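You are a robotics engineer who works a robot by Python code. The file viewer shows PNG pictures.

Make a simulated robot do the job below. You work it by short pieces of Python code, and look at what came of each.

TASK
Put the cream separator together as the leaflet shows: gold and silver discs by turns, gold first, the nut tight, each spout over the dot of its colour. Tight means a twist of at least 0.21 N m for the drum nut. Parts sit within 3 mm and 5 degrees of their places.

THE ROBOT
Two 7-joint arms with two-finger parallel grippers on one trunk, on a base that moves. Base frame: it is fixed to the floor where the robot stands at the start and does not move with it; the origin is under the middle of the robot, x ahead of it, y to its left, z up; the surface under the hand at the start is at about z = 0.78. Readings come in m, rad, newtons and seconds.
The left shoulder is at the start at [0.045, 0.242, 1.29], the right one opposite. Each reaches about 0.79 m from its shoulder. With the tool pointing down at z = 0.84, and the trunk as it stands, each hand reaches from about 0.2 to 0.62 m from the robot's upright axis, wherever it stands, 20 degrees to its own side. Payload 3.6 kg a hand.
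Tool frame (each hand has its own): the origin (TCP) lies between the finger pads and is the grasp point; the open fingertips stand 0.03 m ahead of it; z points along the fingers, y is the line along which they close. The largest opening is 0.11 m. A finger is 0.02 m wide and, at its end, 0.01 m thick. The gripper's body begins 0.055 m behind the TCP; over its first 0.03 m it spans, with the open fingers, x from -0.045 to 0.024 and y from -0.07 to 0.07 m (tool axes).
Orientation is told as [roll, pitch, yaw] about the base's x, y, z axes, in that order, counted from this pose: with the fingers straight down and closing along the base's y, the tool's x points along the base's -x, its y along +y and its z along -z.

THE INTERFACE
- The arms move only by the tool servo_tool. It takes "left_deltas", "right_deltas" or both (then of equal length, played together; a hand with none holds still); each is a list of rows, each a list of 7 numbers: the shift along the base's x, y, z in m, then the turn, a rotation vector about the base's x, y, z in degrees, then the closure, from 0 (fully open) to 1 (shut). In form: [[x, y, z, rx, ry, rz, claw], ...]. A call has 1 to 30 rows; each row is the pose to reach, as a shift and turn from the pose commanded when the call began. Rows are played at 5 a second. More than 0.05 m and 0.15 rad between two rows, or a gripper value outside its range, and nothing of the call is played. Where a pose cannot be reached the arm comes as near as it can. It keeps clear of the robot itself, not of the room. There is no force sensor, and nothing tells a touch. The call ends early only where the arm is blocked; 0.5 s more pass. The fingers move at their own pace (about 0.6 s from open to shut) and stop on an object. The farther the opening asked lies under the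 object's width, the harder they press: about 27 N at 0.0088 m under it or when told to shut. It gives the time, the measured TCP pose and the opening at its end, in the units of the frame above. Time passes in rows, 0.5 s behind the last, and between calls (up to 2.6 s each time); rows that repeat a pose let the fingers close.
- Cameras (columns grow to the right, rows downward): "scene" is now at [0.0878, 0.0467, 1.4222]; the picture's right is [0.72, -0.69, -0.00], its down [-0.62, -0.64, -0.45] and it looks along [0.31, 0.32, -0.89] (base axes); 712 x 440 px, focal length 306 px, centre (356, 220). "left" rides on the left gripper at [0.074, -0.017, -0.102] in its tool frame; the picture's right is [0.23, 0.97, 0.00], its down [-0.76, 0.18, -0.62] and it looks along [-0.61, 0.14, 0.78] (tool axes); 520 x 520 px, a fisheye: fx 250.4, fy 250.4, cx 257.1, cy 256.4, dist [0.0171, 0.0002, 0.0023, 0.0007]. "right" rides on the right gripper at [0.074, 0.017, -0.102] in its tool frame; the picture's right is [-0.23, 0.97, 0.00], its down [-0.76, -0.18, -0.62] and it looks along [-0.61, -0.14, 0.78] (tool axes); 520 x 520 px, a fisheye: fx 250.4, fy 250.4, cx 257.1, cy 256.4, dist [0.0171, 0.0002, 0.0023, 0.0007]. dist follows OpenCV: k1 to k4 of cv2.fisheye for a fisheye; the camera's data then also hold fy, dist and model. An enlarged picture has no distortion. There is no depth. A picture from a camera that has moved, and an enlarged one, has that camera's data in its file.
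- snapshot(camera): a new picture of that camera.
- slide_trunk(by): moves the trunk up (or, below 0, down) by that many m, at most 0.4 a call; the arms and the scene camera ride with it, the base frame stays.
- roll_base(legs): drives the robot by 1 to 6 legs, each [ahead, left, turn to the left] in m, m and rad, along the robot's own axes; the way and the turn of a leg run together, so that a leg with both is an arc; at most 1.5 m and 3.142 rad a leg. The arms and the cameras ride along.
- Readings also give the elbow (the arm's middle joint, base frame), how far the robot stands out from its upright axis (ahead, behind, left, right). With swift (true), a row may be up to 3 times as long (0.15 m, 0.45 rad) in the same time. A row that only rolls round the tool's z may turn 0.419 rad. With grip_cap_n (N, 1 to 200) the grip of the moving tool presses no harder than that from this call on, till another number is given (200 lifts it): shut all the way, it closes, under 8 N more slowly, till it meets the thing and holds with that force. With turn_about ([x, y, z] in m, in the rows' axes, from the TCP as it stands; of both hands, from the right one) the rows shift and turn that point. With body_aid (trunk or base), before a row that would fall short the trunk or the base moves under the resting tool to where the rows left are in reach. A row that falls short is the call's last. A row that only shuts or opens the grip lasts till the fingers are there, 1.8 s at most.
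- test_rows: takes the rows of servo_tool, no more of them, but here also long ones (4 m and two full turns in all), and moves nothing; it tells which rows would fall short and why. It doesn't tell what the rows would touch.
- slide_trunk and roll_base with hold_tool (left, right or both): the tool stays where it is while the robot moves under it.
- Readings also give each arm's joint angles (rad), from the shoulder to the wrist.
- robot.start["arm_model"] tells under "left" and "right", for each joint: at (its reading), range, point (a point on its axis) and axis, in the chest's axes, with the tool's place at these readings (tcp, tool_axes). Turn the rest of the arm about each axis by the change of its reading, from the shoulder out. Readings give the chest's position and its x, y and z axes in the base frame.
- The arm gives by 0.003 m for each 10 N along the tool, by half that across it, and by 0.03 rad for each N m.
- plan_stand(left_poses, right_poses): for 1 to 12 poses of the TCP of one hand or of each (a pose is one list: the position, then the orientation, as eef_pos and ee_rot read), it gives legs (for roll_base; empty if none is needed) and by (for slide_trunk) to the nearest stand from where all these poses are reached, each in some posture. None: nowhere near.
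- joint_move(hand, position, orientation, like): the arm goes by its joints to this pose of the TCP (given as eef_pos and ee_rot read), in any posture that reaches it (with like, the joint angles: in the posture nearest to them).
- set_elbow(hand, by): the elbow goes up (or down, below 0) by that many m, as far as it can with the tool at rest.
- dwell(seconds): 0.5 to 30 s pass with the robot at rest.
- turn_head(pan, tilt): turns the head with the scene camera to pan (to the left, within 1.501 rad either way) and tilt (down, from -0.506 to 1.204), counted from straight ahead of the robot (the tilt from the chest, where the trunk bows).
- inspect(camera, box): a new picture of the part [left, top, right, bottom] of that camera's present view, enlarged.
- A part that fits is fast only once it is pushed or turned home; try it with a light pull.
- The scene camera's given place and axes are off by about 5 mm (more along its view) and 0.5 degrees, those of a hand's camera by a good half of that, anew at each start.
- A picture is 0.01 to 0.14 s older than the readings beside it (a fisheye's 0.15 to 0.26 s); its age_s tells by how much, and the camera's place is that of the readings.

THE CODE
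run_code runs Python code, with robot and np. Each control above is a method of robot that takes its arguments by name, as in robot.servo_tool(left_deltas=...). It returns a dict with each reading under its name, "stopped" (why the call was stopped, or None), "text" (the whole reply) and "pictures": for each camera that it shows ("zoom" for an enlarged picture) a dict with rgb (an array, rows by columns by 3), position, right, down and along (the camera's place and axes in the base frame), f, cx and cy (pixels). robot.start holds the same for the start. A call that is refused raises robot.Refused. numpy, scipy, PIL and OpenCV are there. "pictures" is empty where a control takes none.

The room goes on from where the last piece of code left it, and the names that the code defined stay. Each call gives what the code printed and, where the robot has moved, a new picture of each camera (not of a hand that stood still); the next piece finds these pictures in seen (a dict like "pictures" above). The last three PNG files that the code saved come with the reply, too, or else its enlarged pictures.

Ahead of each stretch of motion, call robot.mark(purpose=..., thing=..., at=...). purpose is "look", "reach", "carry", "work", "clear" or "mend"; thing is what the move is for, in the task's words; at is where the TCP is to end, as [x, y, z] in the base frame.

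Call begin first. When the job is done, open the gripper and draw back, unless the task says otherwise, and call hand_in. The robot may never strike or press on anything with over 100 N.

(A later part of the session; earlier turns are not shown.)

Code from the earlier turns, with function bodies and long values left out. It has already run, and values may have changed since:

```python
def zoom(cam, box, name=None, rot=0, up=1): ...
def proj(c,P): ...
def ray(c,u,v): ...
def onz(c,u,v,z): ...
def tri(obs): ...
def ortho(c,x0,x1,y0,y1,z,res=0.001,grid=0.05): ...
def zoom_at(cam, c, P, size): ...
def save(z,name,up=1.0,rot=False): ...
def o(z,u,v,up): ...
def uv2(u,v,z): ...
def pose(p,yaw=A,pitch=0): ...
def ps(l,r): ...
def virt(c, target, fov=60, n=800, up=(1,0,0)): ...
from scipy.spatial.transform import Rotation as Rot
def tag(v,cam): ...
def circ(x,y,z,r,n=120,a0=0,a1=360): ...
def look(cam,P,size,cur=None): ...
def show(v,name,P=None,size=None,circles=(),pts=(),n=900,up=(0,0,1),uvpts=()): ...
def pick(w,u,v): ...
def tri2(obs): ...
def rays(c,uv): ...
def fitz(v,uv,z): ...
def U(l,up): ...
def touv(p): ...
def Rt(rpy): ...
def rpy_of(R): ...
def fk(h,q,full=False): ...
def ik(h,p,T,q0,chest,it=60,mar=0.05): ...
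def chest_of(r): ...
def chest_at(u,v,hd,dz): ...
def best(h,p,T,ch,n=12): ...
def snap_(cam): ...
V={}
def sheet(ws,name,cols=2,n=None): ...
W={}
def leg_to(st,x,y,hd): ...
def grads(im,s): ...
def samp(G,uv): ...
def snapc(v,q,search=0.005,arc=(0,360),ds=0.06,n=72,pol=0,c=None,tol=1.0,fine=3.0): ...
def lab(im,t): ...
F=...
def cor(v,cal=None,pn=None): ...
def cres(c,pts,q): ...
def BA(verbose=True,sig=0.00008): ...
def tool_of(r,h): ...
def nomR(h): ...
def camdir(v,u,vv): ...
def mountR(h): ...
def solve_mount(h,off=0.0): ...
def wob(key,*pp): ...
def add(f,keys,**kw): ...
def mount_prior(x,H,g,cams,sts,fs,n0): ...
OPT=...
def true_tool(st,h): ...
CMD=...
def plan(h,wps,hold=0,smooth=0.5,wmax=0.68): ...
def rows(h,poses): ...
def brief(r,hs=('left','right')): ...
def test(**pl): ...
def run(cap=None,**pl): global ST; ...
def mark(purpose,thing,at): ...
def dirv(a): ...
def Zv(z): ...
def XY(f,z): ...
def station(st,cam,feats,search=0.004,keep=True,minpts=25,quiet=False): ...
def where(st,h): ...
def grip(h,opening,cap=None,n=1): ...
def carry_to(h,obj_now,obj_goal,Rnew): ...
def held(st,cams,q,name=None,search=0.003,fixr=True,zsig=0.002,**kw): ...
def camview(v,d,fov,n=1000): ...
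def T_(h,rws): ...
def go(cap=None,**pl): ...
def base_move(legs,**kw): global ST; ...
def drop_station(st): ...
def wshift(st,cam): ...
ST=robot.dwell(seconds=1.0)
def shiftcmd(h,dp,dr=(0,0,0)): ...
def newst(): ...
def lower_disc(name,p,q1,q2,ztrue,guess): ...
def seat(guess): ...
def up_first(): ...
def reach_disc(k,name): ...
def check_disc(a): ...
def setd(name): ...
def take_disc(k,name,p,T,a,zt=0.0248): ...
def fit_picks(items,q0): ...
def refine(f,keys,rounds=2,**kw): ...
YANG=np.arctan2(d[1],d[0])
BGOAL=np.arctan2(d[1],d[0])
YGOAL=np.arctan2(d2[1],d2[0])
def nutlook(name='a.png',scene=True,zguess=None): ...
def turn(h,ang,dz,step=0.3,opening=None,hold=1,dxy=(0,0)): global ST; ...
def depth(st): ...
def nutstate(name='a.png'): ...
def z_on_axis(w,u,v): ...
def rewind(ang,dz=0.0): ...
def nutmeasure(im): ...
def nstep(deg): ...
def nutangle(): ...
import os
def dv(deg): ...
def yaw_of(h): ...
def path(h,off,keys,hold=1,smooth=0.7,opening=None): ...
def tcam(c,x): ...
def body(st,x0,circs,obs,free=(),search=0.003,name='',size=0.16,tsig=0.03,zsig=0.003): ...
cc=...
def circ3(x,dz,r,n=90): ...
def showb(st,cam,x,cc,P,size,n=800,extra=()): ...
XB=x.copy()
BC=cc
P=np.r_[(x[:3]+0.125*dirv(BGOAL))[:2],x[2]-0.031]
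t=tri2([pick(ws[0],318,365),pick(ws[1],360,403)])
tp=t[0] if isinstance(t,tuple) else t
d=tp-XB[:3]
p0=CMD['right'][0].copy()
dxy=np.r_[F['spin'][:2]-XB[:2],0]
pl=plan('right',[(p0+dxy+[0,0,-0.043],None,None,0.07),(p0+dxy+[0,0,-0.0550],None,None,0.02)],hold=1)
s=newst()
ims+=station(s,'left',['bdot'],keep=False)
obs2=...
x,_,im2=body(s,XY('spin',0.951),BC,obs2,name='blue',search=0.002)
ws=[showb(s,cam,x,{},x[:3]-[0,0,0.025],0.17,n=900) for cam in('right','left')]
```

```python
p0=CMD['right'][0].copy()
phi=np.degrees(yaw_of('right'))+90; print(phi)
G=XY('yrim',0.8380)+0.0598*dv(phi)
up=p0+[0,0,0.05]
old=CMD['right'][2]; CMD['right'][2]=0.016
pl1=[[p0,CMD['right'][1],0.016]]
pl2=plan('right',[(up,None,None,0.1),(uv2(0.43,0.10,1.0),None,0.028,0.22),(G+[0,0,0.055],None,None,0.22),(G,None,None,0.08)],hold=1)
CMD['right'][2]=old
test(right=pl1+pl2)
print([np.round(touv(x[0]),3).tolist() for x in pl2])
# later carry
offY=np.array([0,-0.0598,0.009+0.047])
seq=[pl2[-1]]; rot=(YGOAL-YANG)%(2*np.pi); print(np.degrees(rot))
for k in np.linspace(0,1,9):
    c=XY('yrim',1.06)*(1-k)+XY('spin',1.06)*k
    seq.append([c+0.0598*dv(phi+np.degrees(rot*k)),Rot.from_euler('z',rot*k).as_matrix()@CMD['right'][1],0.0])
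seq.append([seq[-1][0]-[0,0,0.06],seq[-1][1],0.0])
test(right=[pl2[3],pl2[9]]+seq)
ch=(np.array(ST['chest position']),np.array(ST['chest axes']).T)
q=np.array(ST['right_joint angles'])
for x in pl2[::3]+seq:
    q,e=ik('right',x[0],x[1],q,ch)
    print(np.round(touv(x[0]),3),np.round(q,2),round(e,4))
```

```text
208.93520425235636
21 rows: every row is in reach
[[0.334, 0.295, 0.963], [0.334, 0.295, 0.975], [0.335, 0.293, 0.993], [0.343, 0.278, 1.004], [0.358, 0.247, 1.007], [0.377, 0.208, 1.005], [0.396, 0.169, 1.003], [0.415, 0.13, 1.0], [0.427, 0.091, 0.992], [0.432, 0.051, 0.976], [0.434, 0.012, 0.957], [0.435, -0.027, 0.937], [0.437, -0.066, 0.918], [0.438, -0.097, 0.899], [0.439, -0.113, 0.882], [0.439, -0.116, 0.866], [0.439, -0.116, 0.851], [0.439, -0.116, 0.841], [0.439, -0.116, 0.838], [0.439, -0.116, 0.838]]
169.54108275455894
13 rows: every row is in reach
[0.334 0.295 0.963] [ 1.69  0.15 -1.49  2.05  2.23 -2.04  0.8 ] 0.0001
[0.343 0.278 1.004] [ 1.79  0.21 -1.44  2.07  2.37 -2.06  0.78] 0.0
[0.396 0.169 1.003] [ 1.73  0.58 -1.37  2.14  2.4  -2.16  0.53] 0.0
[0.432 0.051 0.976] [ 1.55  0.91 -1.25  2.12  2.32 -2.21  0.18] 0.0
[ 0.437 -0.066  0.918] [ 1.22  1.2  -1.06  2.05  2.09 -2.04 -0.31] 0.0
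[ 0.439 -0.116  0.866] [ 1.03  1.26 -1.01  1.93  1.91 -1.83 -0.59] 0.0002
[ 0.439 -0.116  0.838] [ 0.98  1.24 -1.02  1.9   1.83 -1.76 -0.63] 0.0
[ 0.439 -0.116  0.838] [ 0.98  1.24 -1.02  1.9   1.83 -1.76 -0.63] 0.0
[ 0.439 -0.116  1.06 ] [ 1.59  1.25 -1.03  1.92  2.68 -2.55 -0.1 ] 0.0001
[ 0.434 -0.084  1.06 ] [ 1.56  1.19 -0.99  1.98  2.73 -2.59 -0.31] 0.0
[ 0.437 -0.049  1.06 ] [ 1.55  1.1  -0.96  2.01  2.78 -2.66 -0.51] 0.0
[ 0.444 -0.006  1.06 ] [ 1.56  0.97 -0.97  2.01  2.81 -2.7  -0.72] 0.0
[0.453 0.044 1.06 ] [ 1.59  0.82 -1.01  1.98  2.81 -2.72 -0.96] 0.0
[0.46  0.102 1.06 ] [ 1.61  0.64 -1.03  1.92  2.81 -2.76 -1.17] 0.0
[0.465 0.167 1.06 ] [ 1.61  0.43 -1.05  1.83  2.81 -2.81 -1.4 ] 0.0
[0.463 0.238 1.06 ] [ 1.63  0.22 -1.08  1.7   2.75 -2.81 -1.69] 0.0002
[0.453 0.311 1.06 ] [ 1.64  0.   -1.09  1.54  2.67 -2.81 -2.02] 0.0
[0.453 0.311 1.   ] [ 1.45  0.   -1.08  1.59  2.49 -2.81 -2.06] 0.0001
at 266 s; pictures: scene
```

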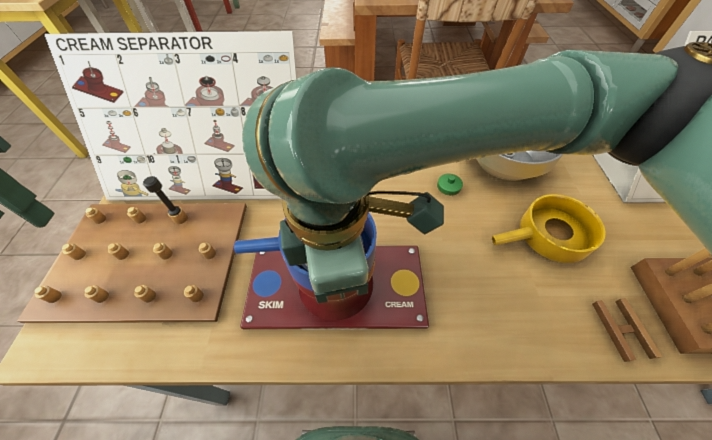

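```python
def armpts(h,q,ch):
    a,B,P,AX=fk(h,q,True); return (ch[1]@P.T).T+ch[0]
q=np.array(ST['right_joint angles']); print(np.round(armpts('right',q,ch),3), ST['right_elbow'])
for x in pl2[::3]+seq:
    q,e=ik('right',x[0],x[1],q,ch); P=armpts('right',q,ch)
    print(np.round(touv(x[0]),3),'elbow',np.round(touv(P[3]),3),'wrist',np.round(touv(P[5]),3))
```

```text
[[0.057 0.12  1.145]
 [0.076 0.055 1.145]
 [0.169 0.068 1.139]
 [0.38  0.128 1.124]
 [0.35  0.22  1.131]
 [0.237 0.378 1.148]
 [0.237 0.378 1.093]] [0.3797, 0.1342, 1.1229]
[0.334 0.295 0.963] elbow [0.401 0.014 1.128] wrist [0.334 0.295 1.153]
[0.343 0.278 1.004] elbow [ 0.4   -0.004  1.161] wrist [0.343 0.278 1.194]
[0.396 0.169 1.003] elbow [ 0.366 -0.115  1.143] wrist [0.396 0.169 1.193]
[0.432 0.051 0.976] elbow [ 0.299 -0.199  1.11 ] wrist [0.432 0.052 1.166]
[ 0.437 -0.066  0.918] elbow [ 0.215 -0.25   1.087] wrist [ 0.437 -0.066  1.108]
[ 0.439 -0.116  0.866] elbow [ 0.188 -0.259  1.079] wrist [ 0.439 -0.115  1.056]
[ 0.439 -0.116  0.838] elbow [ 0.189 -0.256  1.068] wrist [ 0.439 -0.115  1.028]
[ 0.439 -0.116  0.838] elbow [ 0.189 -0.256  1.068] wrist [ 0.439 -0.115  1.028]
[ 0.439 -0.116  1.06 ] elbow [ 0.212 -0.258  1.141] wrist [ 0.439 -0.115  1.25 ]
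[ 0.434 -0.084  1.06 ] elbow [ 0.227 -0.25   1.135] wrist [ 0.434 -0.084  1.25 ]
[ 0.437 -0.049  1.06 ] elbow [ 0.253 -0.236  1.128] wrist [ 0.437 -0.049  1.25 ]
[ 0.444 -0.006  1.06 ] elbow [ 0.285 -0.213  1.124] wrist [ 0.444 -0.006  1.25 ]
[0.453 0.044 1.06 ] elbow [ 0.32  -0.18   1.123] wrist [0.453 0.044 1.25 ]
[0.46  0.102 1.06 ] elbow [ 0.354 -0.134  1.121] wrist [0.461 0.102 1.25 ]
[0.465 0.167 1.06 ] elbow [ 0.382 -0.077  1.118] wrist [0.465 0.167 1.25 ]
[0.463 0.238 1.06 ] elbow [ 0.398 -0.013  1.12 ] wrist [0.463 0.238 1.25 ]
[0.453 0.311 1.06 ] elbow [0.4   0.057 1.122] wrist [0.453 0.311 1.25 ]
[0.453 0.311 1.   ] elbow [0.391 0.057 1.066] wrist [0.453 0.311 1.19 ]
at 266 s; pictures: none, as the robot has not moved
```

```python
mark('clear','blue spout',p0)
grip('right',0.016)
mark('reach','yellow spout',G)
go(right=pl2)
s=newst()
ims=station(s,'scene',['spin','ydot','bdot'],keep=False)
ims+=station(s,'left',['bdot'],keep=False)
ims+=station(s,'right',['yrim','yhole'],keep=False)
p,T=where(s,'right')
d=p-XY('yrim',0); print('radius of TCP',np.hypot(*d[:2]),'angle',np.degrees(np.arctan2(d[1],d[0]))%360,'yaw',np.degrees(rpy_of(T)[2]),'z',p[2])
obs2=[('scene','rim',dict(arc=(100,260))),('scene','in',dict(arc=(-60,60),pol=-1)),('scene','bot',dict(arc=(-60,60))),('left','bot',dict(arc=(-70,70))),('left','rimin',dict(arc=(-70,70),pol=-1)),('left','rim',dict(arc=(130,230)))]
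x,_,im2=body(s,XY('spin',0.951),BC,obs2,name='blue seated',search=0.002)
sheet(ims+im2,'a.png',cols=6)
```

```text
stopped: None t 266.9 chest [-0.0115, 0.2812, 1.1489]
right err mm [ 1.2 -0.3 -1.6] mrad [-1.8  1.3 -2.8] w 0.0165 q [1.681, 0.147, -1.501, 2.051, 2.217, -2.039, 0.799] elbow [0.3797, 0.1342, 1.1229]
20 rows: every row is in reach
stopped: None t 271.1 chest [-0.011, 0.2812, 1.1478]
right err mm [ 0.6  0.  -1. ] mrad [ 1.4 -0.4  2.2] w 0.0285 q [1.002, 1.244, -1.052, 1.901, 1.829, -1.744, -0.639] elbow [0.256, -0.193, 1.0705]
87 scene dpose [ 0.03 -0.28 -0.15 -0.31 -0.02 -0.05] {'spin': (71, 0.03), 'ydot': (72, 0.04), 'bdot': (72, 0.04)}
87 left dpose [ 1.22  0.4  -0.42 -0.32  2.09  0.85] {'bdot': (72, 0.04)}
87 right dpose [ 1.02  0.41  0.28 -1.08  0.92  0.21] {'yrim': (56, 0.2), 'yhole': (62, 0.11)}
right true-cmd mm [0.11 0.88 0.37] mrad [ 2.7 -0.8  0.8]
radius of TCP 0.059281046702294976 angle 208.2396190159718 yaw 118.98241383556027 z 0.8383677989965236
blue seated xyz [288.57 408.62 950.63] off axis [0.06 0.45] tilt mrad [2.  1.4] sd [0.06 0.05 0.05 0.93 1.46]
   {'rim': [0.0, 62.82], 'rimin': [0.0, 59.4], 'in': [-32.88, 41.83], 'out': [-32.65, 45.87], 'bot': [-48.11, 62.78]} [('scene', 'rim', 72, 0.11), ('scene', 'in', 60, 0.11), ('scene', 'bot', 72, 0.09), ('left', 'bot', 61, 0.12), ('left', 'rimin', 72, 0.16), ('left', 'rim', 43, 0.14)]
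at 271 s; pictures: scene, right, a.png
```

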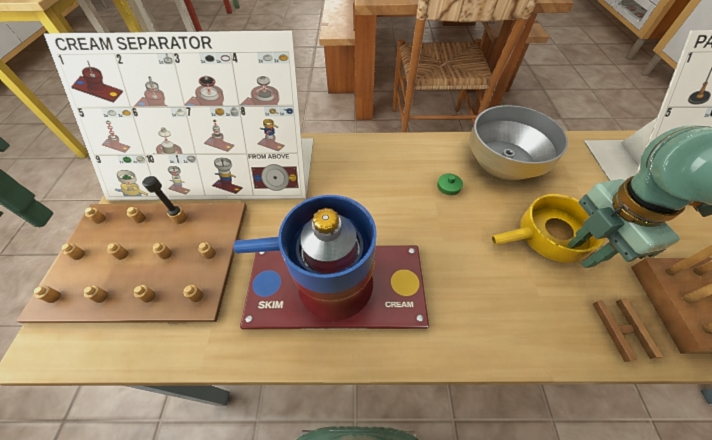

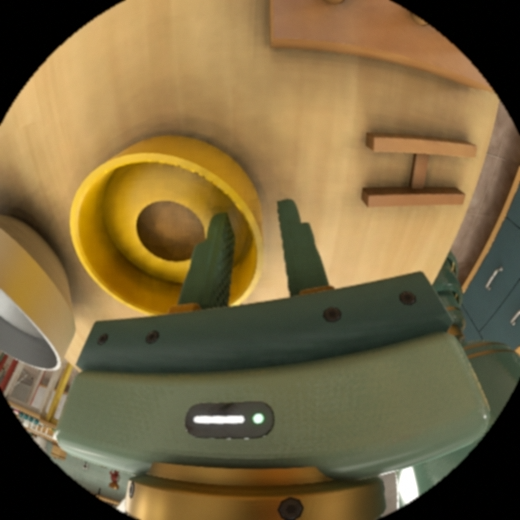

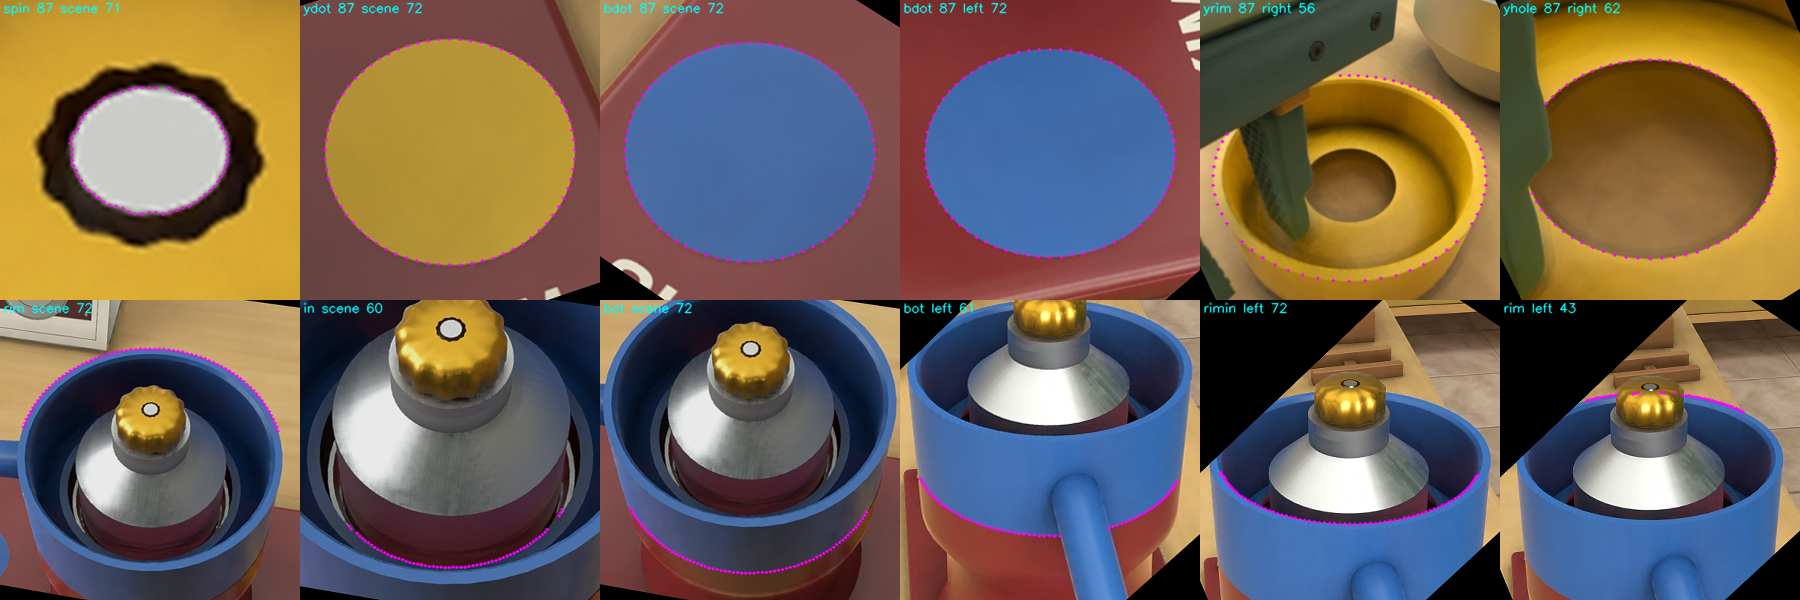

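```python
XBS=x.copy(); F['bseat']=np.r_[x[:3],0.06282]; F['bbot']=np.r_[x[:2],x[2]-0.04811,0.06278]
grip('right',0.0)
s=newst()
ims=station(s,'scene',['spin','ydot','bdot'],keep=False)
q,im2=held(s,['scene'],F['yhole'],'yellow hole',zsig=0.0003,pol=-1)
P=np.r_[(q[:3]+0.1285*dirv(YANG))[:2],0.80]
v=look('scene',P,0.08,V[s,'scene','all']); v['st']=(s,'scene'); V[s,'scene','ytube']=v
w=show(v,'b.png',P,0.08,n=800,pts=[np.r_[(q[:3]+r_*dirv(YANG))[:2],z_] for r_ in(0.1285,) for z_ in (0.79,0.795,0.80,0.805)])
print(F['yhole'],F['yrim'])
sheet(ims+im2,'a.png',cols=4)
```

```text
stopped: None t 271.7 chest [-0.0109, 0.2812, 1.1477]
right err mm [-0.6  1.1 -1.7] mrad [ 1.4 -0.4  2.2] w 0.0052 q [1.0, 1.244, -1.052, 1.901, 1.827, -1.742, -0.639] elbow [0.256, -0.193, 1.0705]
88 scene dpose [-0.09 -0.17 -0.22 -0.12  0.27  0.43] {'spin': (72, 0.03), 'ydot': (72, 0.05), 'bdot': (72, 0.04)}
yellow hole [505.56  43.86 802.92  24.88] off axis mm [ 217.05 -364.31] [('scene', 72, 0.05)]
[0.5057 0.0437 0.8029 0.0248] [0.5058 0.0436 0.8275 0.063 ]
at 272 s; pictures: scene, right, b.png, a.png
```

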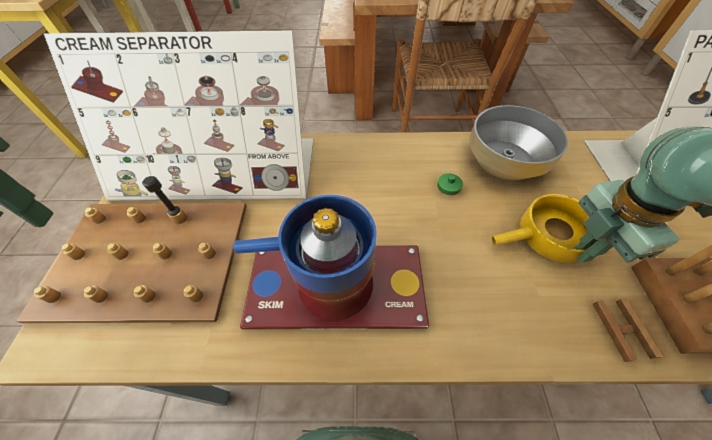

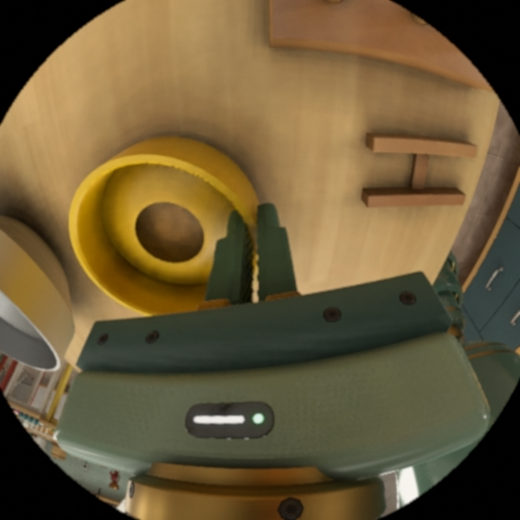

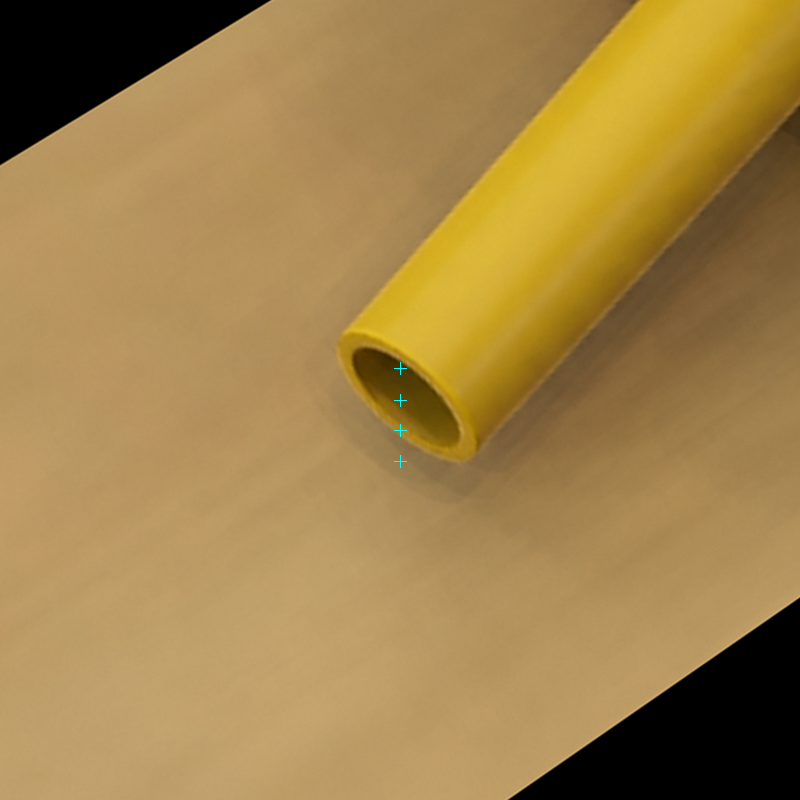

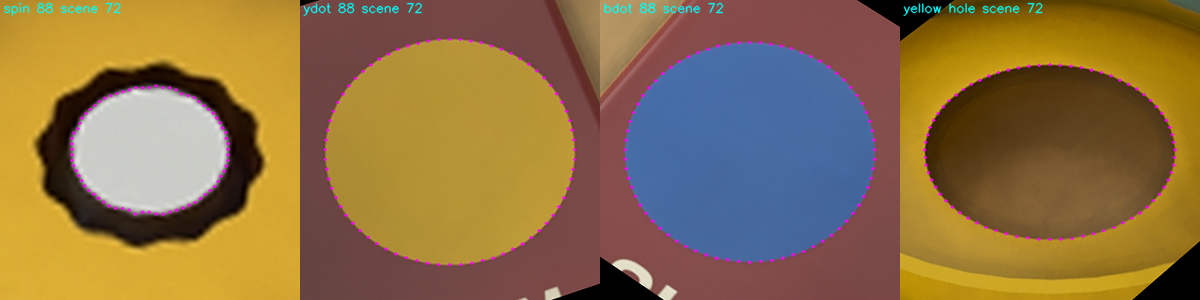

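```python
offY=np.array([0.0,-0.0595,0.0095+0.047])
c0=CMD['right'][0]+CMD['right'][1]@offY; print(c0)
rot=(YGOAL-YANG)%(2*np.pi); S=XY('spin',0)
dd=S-c0; dd[2]=0; dd/=np.linalg.norm(dd)
pl=path('right',offY,[(0.55,c0+[0,0,0.045],0.0),(2.3,S-0.22*dd+[0,0,0.985],1.22),(3.0,S-0.11*dd+[0,0,1.005],1.71),(4.1,S+[0,0,1.005],2.48),(4.8,S+[0,0,0.968],rot)],smooth=0.6,hold=2)
for x in pl:
    c=x[0]+x[1]@offY; print(np.round([np.hypot(*(c-S)[:2]),c[2]],3),end=' ')
mark('carry','yellow spout',pl[-1][0]-[0,0,0.024])
go(right=pl)
s=newst()
ims=station(s,'scene',['spin','ydot','bdot',('bbot',dict(arc=(-60,60)))],keep=False)
ims+=station(s,'right',['bdot','spin',('bbot',dict(arc=(-60,60)))],keep=False)
ims+=station(s,'left',['bdot',('bbot',dict(arc=(-70,70)))],keep=False)
p,T=where(s,'right')
sheet(ims,'a.png',cols=5)
ws=[]
P=XY('spin',0.985)
for cam in('scene','right','left'):
    v=look(cam,P,0.22,V[s,cam,'all']); v['st']=(s,cam)
    ws.append(show(v,None,P,0.22,n=640,circles=[np.r_[XY('spin',0.968+0.047),0.063]]))
sheet(ws,'b.png',cols=3)
```

```text
[0.5056 0.0435 0.7815]
rows 27 max step 0.0314 max turn 0.14
[0.424 0.784] [0.424 0.792] [0.424 0.806] [0.418 0.823] [0.405 0.84 ] [0.384 0.858] [0.36  0.876] [0.337 0.894] [0.313 0.913] [0.29  0.931] [0.267 0.949] [0.243 0.966] [0.217 0.98 ] [0.188 0.99 ] [0.157 0.996] [0.128 1.001] [0.102 1.004] [0.08  1.005] [0.06  1.005] [0.04  1.005] [0.021 1.005] [0.008 1.001] [0.001 0.994] [0.    0.984] [0.    0.975] [0.   0.97] [0.    0.968] [0.    0.968] [0.    0.968] 29 rows: every row is in reach
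stopped: None t 277.6 chest [-0.0108, 0.2811, 1.1492]
right err mm [-0.8  0.3 -1.6] mrad [-3.2 -0.  -0.7] w 0.0052 q [1.653, 0.059, -1.241, 1.578, 2.395, -2.426, -2.328] elbow [0.3716, 0.1541, 1.126]
89 scene dpose [ 0.14 -0.12 -0.16  0.06 -0.17 -0.08] {'spin': (72, 0.04), 'ydot': (72, 0.04), 'bdot': (72, 0.04), 'bbot': (72, 0.12)}
89 right dpose [-0.52  1.29  0.6   1.32 -1.61 -0.46] {'bdot': (72, 0.05), 'spin': (72, 0.03), 'bbot': (58, 0.12)}
89 left dpose [ 1.29  0.37 -0.33 -0.31  1.75  0.88] {'bdot': (72, 0.04), 'bbot': (60, 0.1)}
right true-cmd mm [ 0.31  0.57 -1.6 ] mrad [ 1.1  1.2 -2.3]
at 278 s; pictures: scene, right, a.png, b.png
```

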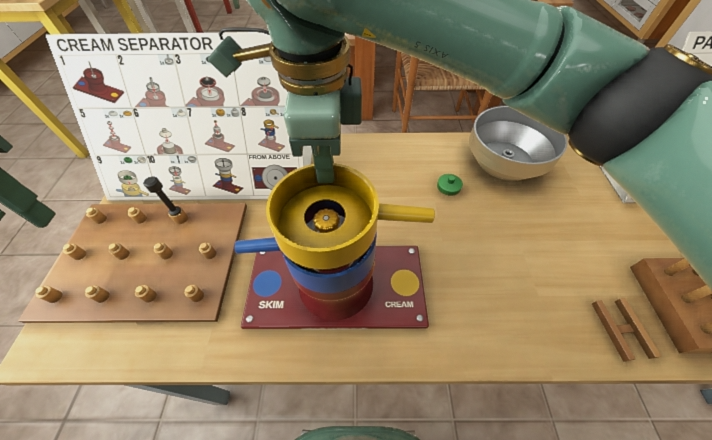

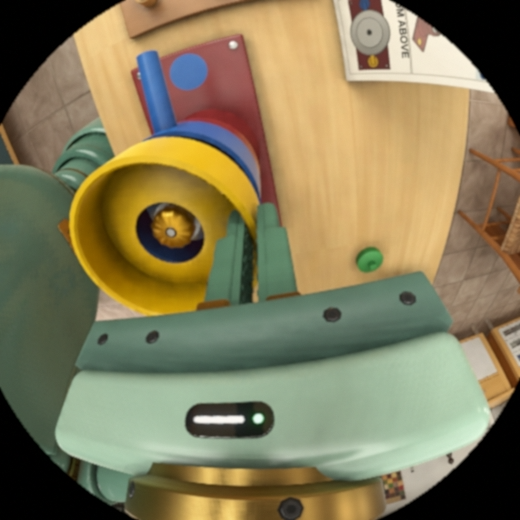

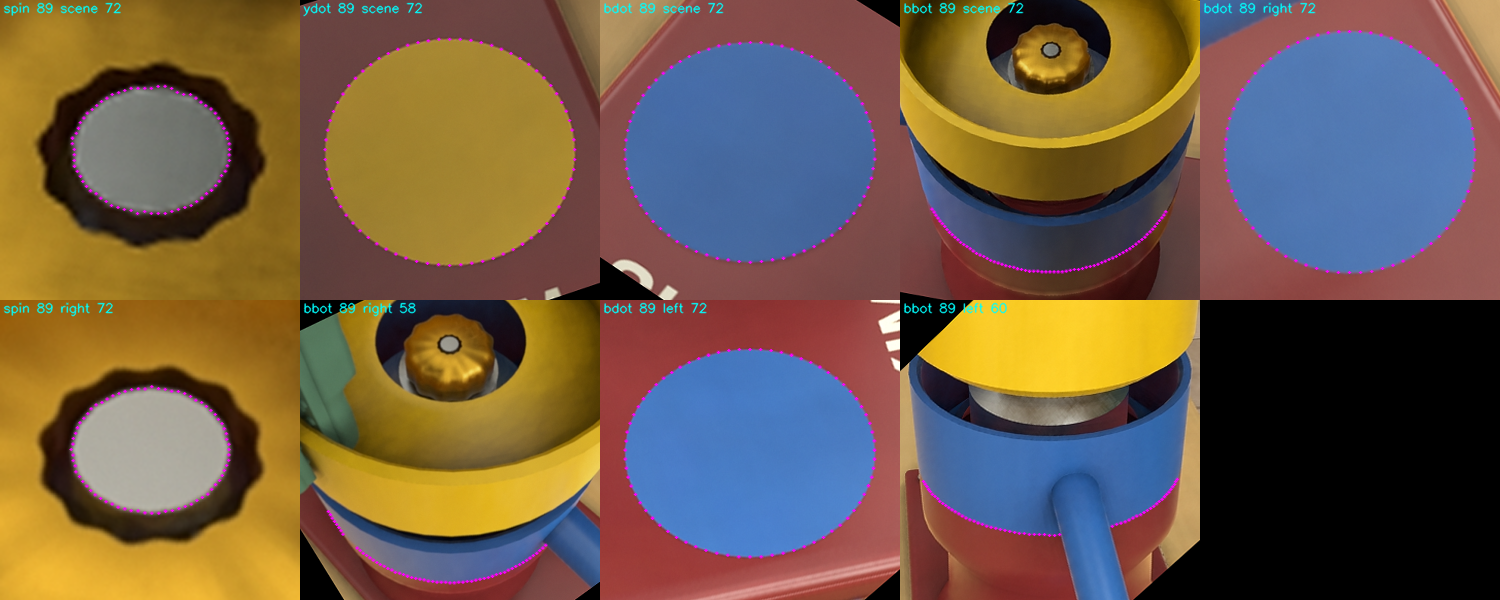

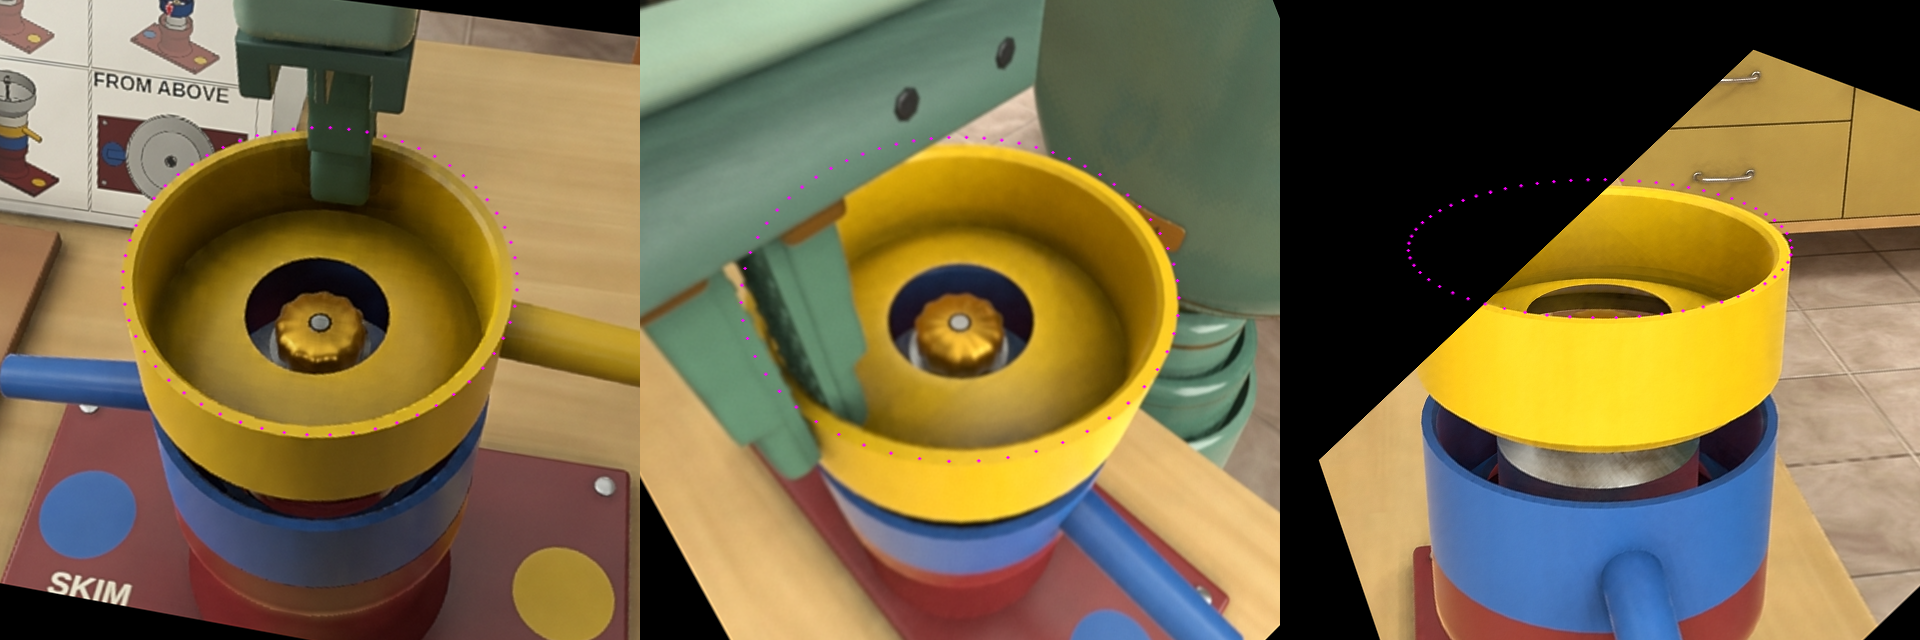

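```python
YC={'rim':(0,0.0628),'rimin':(0,0.0594),'hole':(-0.0246,0.0248),'bot':(-0.040,0.0628)}
obsY=[('right','hole',dict(pol=-1)),('scene','hole',dict(pol=-1)),('right','bot',dict(arc=(-25,50),pol=1)),('scene','bot',dict(arc=(-45,45),pol=1)),('scene','rim',dict(arc=(-60,60),pol=1)),('right','rim',dict(arc=(90,175),pol=1)),('left','bot',dict(arc=(35,70),pol=1)),('left','bot',dict(arc=(-70,-35),pol=1))]
x,cc,ims=body(s,XY('spin',1.0135),YC,obsY,free=[('bot',0),('hole',0),('hole',1)],name='yellow',search=0.0015)
sheet(ims,'a.png',cols=4)
ws=[showb(s,cam,x,cc,x[:3]-[0,0,0.02],0.15,n=640) for cam in('scene','right','left')]
sheet(ws,'b.png',cols=3)
P=np.r_[(x[:3]+0.1285*dirv(YGOAL))[:2],x[2]-0.027]
v=look('scene',P,0.06,V[s,'scene','all']); v['st']=(s,'scene'); w=show(v,'c.png',P,0.06,n=600,pts=[P])
```

```text
yellow xyz [ 288.44  408.96 1012.84] off axis [-0.07  0.79] tilt mrad [ 3.2 -0.7] sd [0.04 0.06 0.13 1.94 1.94 0.17 0.17 0.05]
   {'rim': [0.0, 62.8], 'rimin': [0.0, 59.4], 'hole': [-24.81, 24.88], 'bot': [-39.88, 62.8]} [('right', 'hole', 71, 0.08), ('scene', 'hole', 72, 0.1), ('right', 'bot', 72, 0.11), ('scene', 'bot', 71, 0.15), ('scene', 'rim', 62, 0.12), ('right', 'rim', 64, 0.11), ('left', 'bot', 70, 0.2), ('left', 'bot', 32, 0.12)]
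at 278 s; pictures: a.png, b.png, c.png
```

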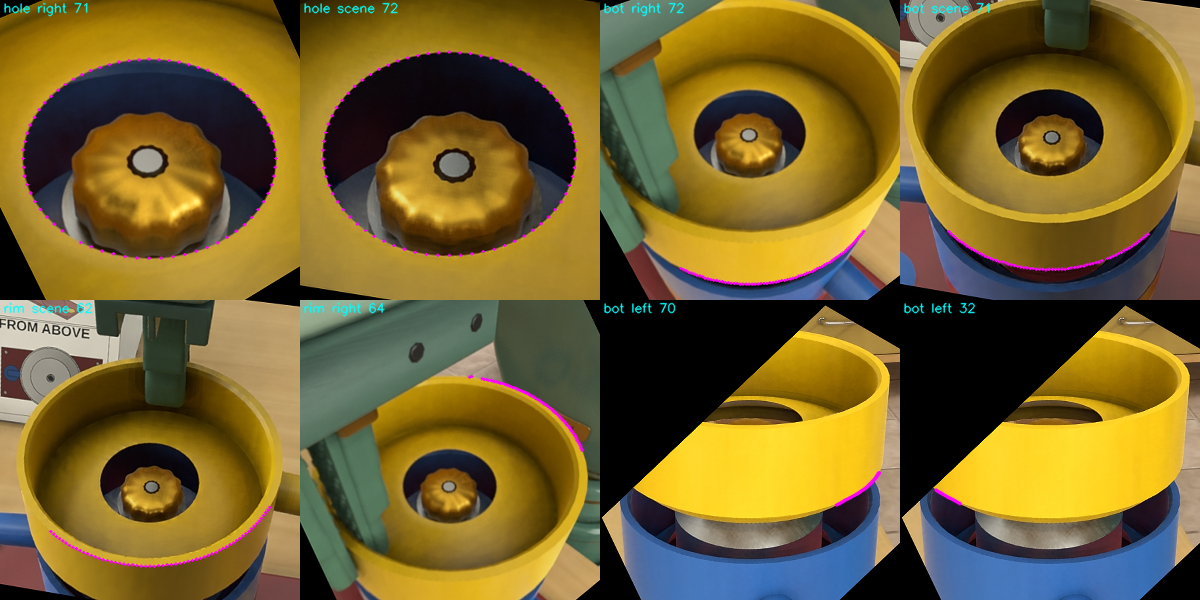

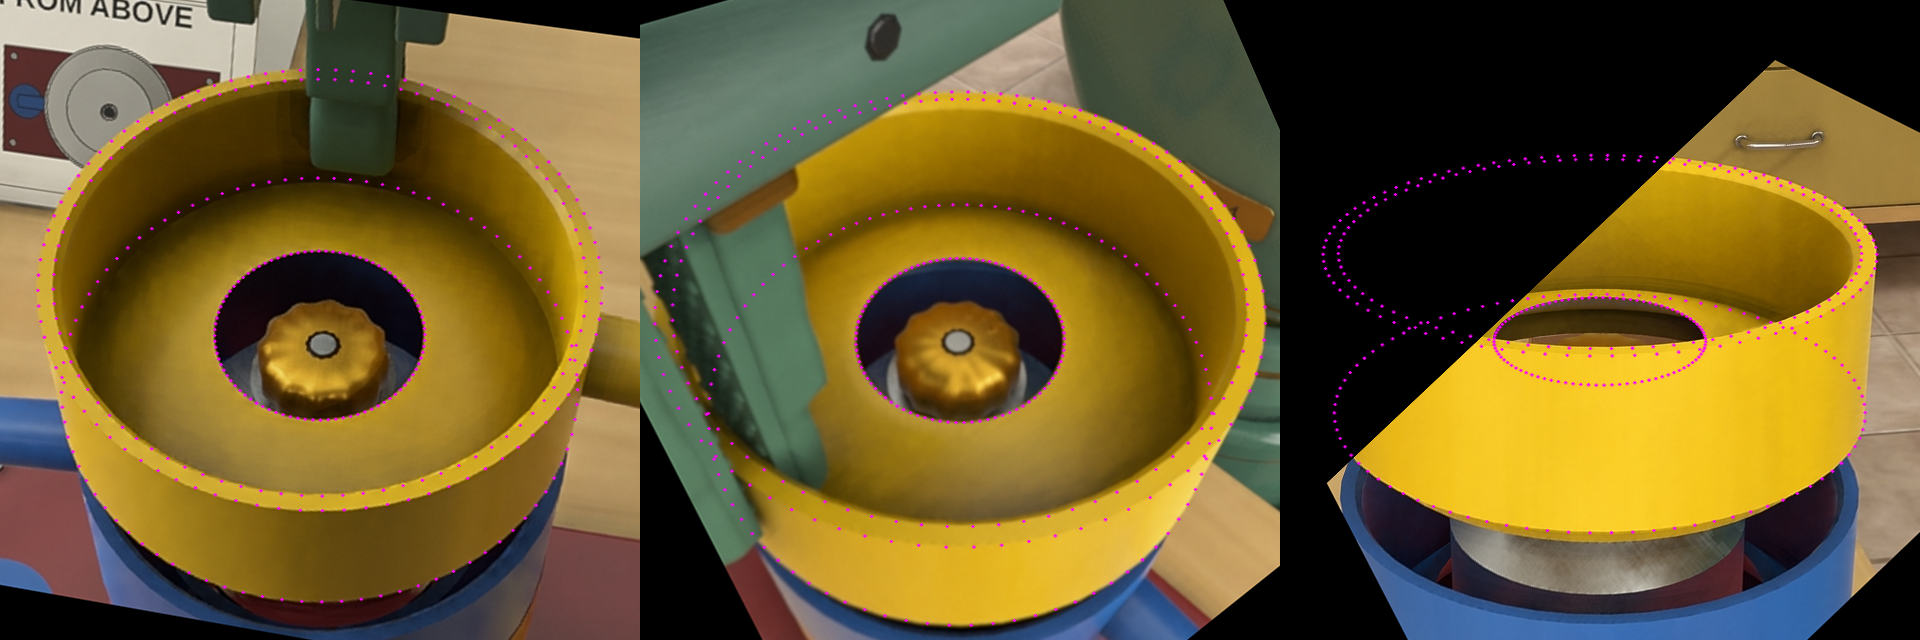

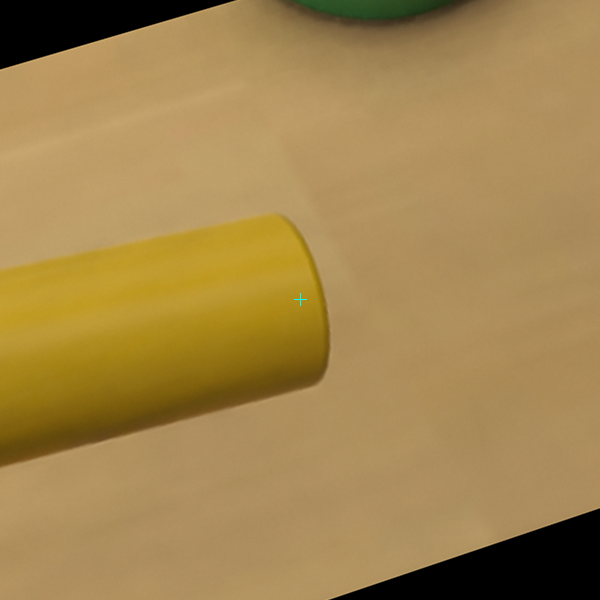

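```python
YC=cc; XYh=x.copy()
p0=CMD['right'][0].copy(); dxy=np.r_[F['spin'][:2]+[0,0.0003]-x[:2],0]
pl=plan('right',[(p0+dxy+[0,0,-0.012],None,None,0.05),(p0+dxy+[0,0,-0.0230],None,None,0.02)],hold=1)
mark('carry','yellow spout',pl[-1][0])
go(right=pl)
s=newst()
ims=station(s,'scene',['spin','ydot','bdot',('bbot',dict(arc=(-60,60)))],keep=False)
ims+=station(s,'right',['bdot','spin',('bbot',dict(arc=(-60,60)))],keep=False)
ims+=station(s,'left',['bdot',('bbot',dict(arc=(-70,70)))],keep=False)
p,T=where(s,'right')
obsY=[('right','hole',dict(pol=-1)),('scene','hole',dict(pol=-1)),('right','bot',dict(arc=(-25,50),pol=1)),('scene','bot',dict(arc=(-45,45),pol=1)),('scene','rim',dict(arc=(-60,60),pol=1)),('left','bot',dict(arc=(-70,70),pol=1))]
x,_,im2=body(s,XY('spin',0.991),YC,obsY,name='yellow',search=0.0015)
sheet(im2,'a.png',cols=6)
ws=[showb(s,cam,x,{},x[:3]-[0,0,0.03],0.17,n=640) for cam in('scene','right','left')]
sheet(ws,'b.png',cols=3)
```

```text
8 rows: every row is in reach
stopped: None t 279.3 chest [-0.011, 0.281, 1.1492]
right err mm [ 0.7 -0.2 -3.1] mrad [-1.3  0.6 -3.7] w 0.0052 q [1.592, 0.065, -1.244, 1.592, 2.33, -2.416, -2.344] elbow [0.3705, 0.1498, 1.1052]
90 scene dpose [ 0.26 -0.31 -0.12 -0.24 -0.45 -0.29] {'spin': (72, 0.05), 'ydot': (72, 0.04), 'bdot': (72, 0.04), 'bbot': (72, 0.14)}
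90 right dpose [-1.42  1.58  0.12  2.88 -1.62  0.12] {'bdot': (72, 0.06), 'spin': (72, 0.03), 'bbot': (56, 0.11)}
90 left dpose [ 1.21  0.38 -0.46 -0.08  1.81  1.16] {'bdot': (72, 0.04), 'bbot': (60, 0.09)}
right true-cmd mm [ 0.63 -0.22 -1.23] mrad [-0.6  2.3 -4.8]
yellow xyz [288.89 407.81 990.61] off axis [ 0.38 -0.36] tilt mrad [0.2 0.9] sd [0.05 0.05 0.07 1.7  1.86]
   {'rim': [0.0, 62.8], 'rimin': [0.0, 59.4], 'hole': [-24.81, 24.88], 'bot': [-39.88, 62.8]} [('right', 'hole', 56, 0.07), ('scene', 'hole', 63, 0.05), ('right', 'bot', 72, 0.09), ('scene', 'bot', 72, 0.07), ('scene', 'rim', 65, 0.07), ('left', 'bot', 72, 0.08)]
at 279 s; pictures: scene, right, a.png, b.png
```

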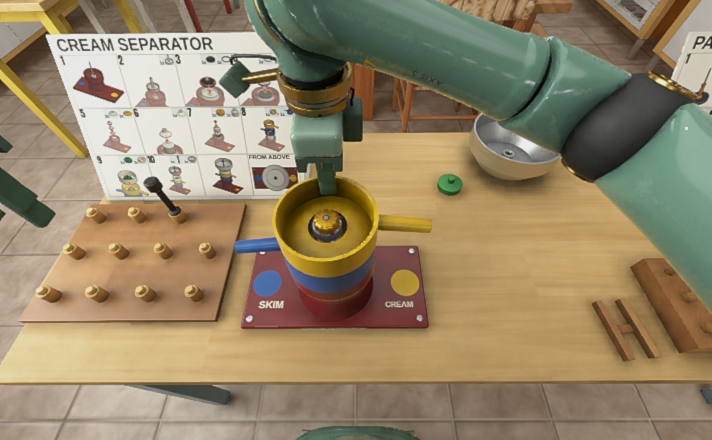

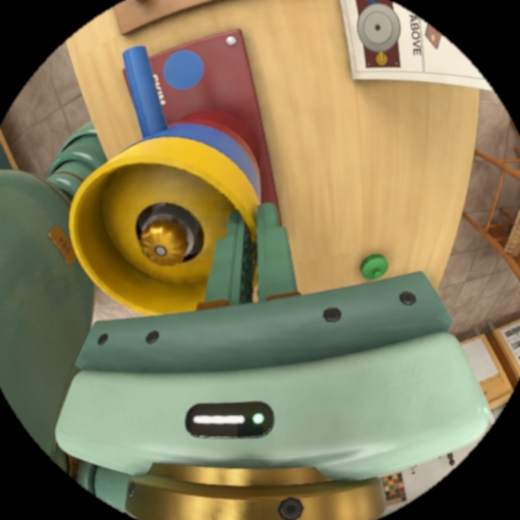

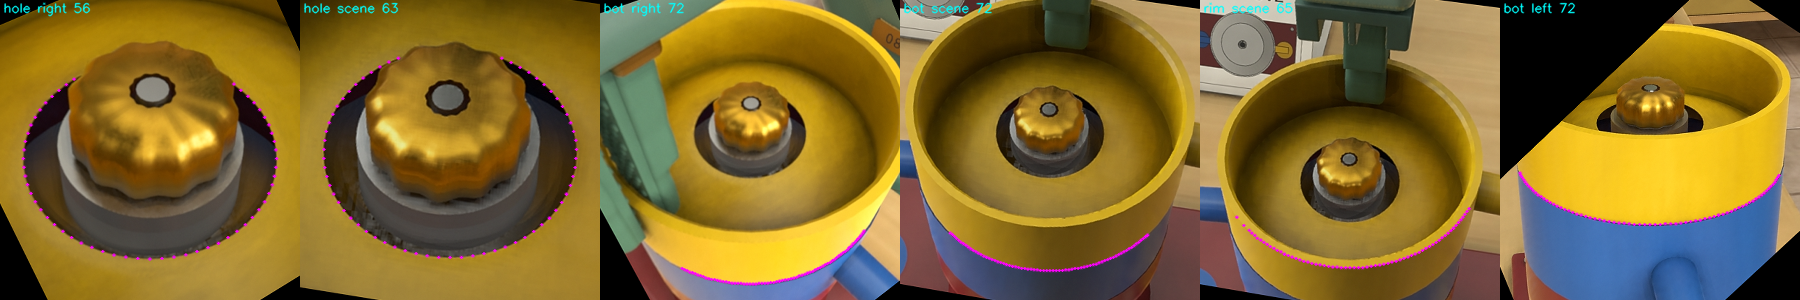

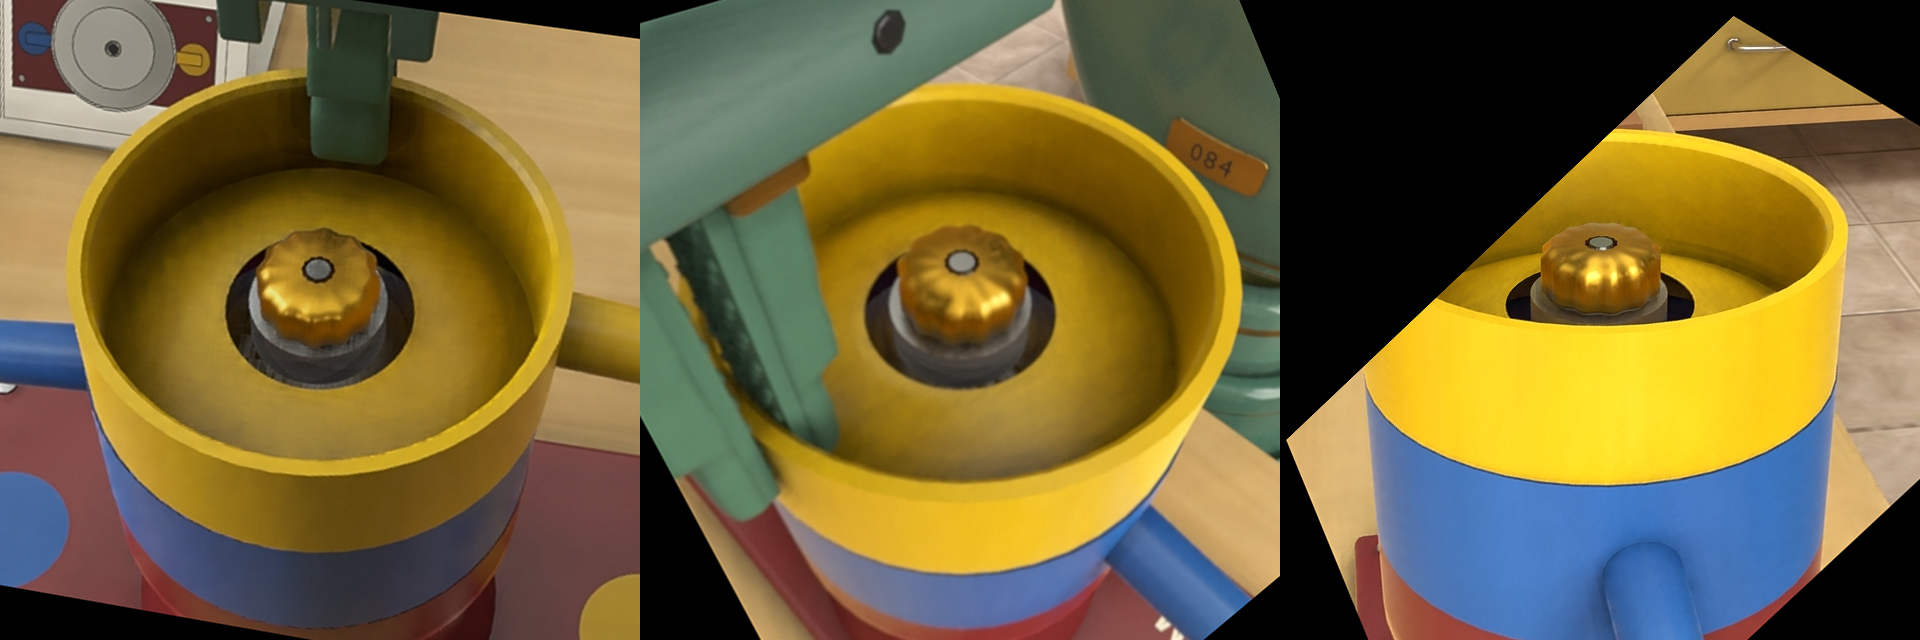

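```python
XYS=x.copy(); F['yseat']=np.r_[x[:3],0.0628]; F['ybot']=np.r_[x[:2],x[2]-0.03988,0.0628]; OPT['ybot']=dict(pol=1)
print(sorted(os.listdir('pics'))[:60])
print([k for k in V if k[0] in('0','1','2','3')])
print(type(W), list(W.keys()) if isinstance(W,dict) else W)
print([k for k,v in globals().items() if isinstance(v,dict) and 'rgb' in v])
```

```text
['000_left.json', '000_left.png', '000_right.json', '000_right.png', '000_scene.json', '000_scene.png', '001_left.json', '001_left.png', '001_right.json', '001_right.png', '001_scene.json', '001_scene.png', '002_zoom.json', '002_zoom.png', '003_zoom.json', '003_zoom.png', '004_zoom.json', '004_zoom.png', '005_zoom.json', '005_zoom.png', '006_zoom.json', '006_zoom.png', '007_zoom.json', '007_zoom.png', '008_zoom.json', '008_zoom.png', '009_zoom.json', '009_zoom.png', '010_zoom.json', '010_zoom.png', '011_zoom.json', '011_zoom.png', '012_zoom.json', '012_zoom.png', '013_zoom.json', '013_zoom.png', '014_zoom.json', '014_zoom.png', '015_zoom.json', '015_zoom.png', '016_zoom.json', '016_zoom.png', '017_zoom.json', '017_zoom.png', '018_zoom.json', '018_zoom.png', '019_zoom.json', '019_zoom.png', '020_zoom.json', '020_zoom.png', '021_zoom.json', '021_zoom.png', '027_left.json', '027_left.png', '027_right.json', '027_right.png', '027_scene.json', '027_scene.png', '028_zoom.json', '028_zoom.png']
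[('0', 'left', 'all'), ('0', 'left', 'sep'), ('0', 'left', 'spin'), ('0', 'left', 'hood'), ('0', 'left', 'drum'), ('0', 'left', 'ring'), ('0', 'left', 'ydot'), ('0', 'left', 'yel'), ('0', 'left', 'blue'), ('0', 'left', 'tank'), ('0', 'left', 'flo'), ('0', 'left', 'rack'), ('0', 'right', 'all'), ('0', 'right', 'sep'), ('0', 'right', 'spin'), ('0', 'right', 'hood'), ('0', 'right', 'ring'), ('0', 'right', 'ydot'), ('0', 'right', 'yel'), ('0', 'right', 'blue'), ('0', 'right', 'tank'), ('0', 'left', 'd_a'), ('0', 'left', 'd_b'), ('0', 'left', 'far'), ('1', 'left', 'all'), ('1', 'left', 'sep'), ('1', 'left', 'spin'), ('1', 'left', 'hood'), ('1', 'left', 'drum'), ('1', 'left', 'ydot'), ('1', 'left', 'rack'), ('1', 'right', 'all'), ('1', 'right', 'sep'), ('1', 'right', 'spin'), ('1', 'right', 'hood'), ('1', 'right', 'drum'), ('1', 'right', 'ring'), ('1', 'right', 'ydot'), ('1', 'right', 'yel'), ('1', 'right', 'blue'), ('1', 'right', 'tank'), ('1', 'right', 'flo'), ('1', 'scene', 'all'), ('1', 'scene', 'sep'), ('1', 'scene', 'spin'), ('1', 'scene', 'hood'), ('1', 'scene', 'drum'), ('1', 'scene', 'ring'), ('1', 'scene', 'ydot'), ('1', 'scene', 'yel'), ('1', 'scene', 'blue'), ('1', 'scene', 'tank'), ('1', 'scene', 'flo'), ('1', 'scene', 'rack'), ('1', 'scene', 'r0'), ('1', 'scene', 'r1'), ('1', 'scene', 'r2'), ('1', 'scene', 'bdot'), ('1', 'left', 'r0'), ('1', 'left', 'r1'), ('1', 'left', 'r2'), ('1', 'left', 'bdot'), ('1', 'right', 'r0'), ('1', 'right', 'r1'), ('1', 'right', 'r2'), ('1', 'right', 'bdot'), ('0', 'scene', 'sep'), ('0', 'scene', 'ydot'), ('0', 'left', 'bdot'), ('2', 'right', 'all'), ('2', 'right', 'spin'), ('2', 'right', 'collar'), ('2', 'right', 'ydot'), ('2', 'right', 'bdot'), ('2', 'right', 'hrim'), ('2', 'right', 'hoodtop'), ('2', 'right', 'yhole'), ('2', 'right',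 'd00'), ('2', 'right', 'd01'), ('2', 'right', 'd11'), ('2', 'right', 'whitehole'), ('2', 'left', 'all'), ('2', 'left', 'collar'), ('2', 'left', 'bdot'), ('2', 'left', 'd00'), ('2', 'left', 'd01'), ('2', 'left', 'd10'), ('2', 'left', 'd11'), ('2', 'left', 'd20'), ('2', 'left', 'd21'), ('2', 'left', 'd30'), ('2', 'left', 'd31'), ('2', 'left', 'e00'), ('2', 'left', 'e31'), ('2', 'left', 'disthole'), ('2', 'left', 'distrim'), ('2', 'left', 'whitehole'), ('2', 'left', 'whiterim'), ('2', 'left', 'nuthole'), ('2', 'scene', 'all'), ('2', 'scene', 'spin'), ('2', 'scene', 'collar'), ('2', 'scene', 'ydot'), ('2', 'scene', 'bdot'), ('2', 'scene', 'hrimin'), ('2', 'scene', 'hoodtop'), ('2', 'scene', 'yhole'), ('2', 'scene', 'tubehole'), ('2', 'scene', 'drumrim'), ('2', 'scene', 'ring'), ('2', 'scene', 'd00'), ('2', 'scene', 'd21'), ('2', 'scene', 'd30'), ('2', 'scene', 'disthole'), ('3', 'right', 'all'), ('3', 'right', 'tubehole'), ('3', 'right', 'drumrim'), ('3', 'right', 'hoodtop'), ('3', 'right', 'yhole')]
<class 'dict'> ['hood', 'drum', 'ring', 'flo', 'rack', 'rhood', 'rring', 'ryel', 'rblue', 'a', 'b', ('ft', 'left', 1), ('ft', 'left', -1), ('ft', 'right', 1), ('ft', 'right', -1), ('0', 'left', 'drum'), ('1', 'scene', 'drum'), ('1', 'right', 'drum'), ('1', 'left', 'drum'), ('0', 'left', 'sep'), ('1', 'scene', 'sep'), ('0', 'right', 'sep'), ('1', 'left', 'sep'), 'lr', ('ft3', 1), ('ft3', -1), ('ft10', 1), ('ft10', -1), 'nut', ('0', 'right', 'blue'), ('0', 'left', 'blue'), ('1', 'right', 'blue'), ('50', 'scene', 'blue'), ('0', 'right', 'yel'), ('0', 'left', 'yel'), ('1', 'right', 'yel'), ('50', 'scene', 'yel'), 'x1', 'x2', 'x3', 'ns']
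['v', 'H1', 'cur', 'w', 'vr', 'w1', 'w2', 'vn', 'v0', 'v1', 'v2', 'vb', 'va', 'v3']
at 279 s; pictures: none, as the robot has not moved
```

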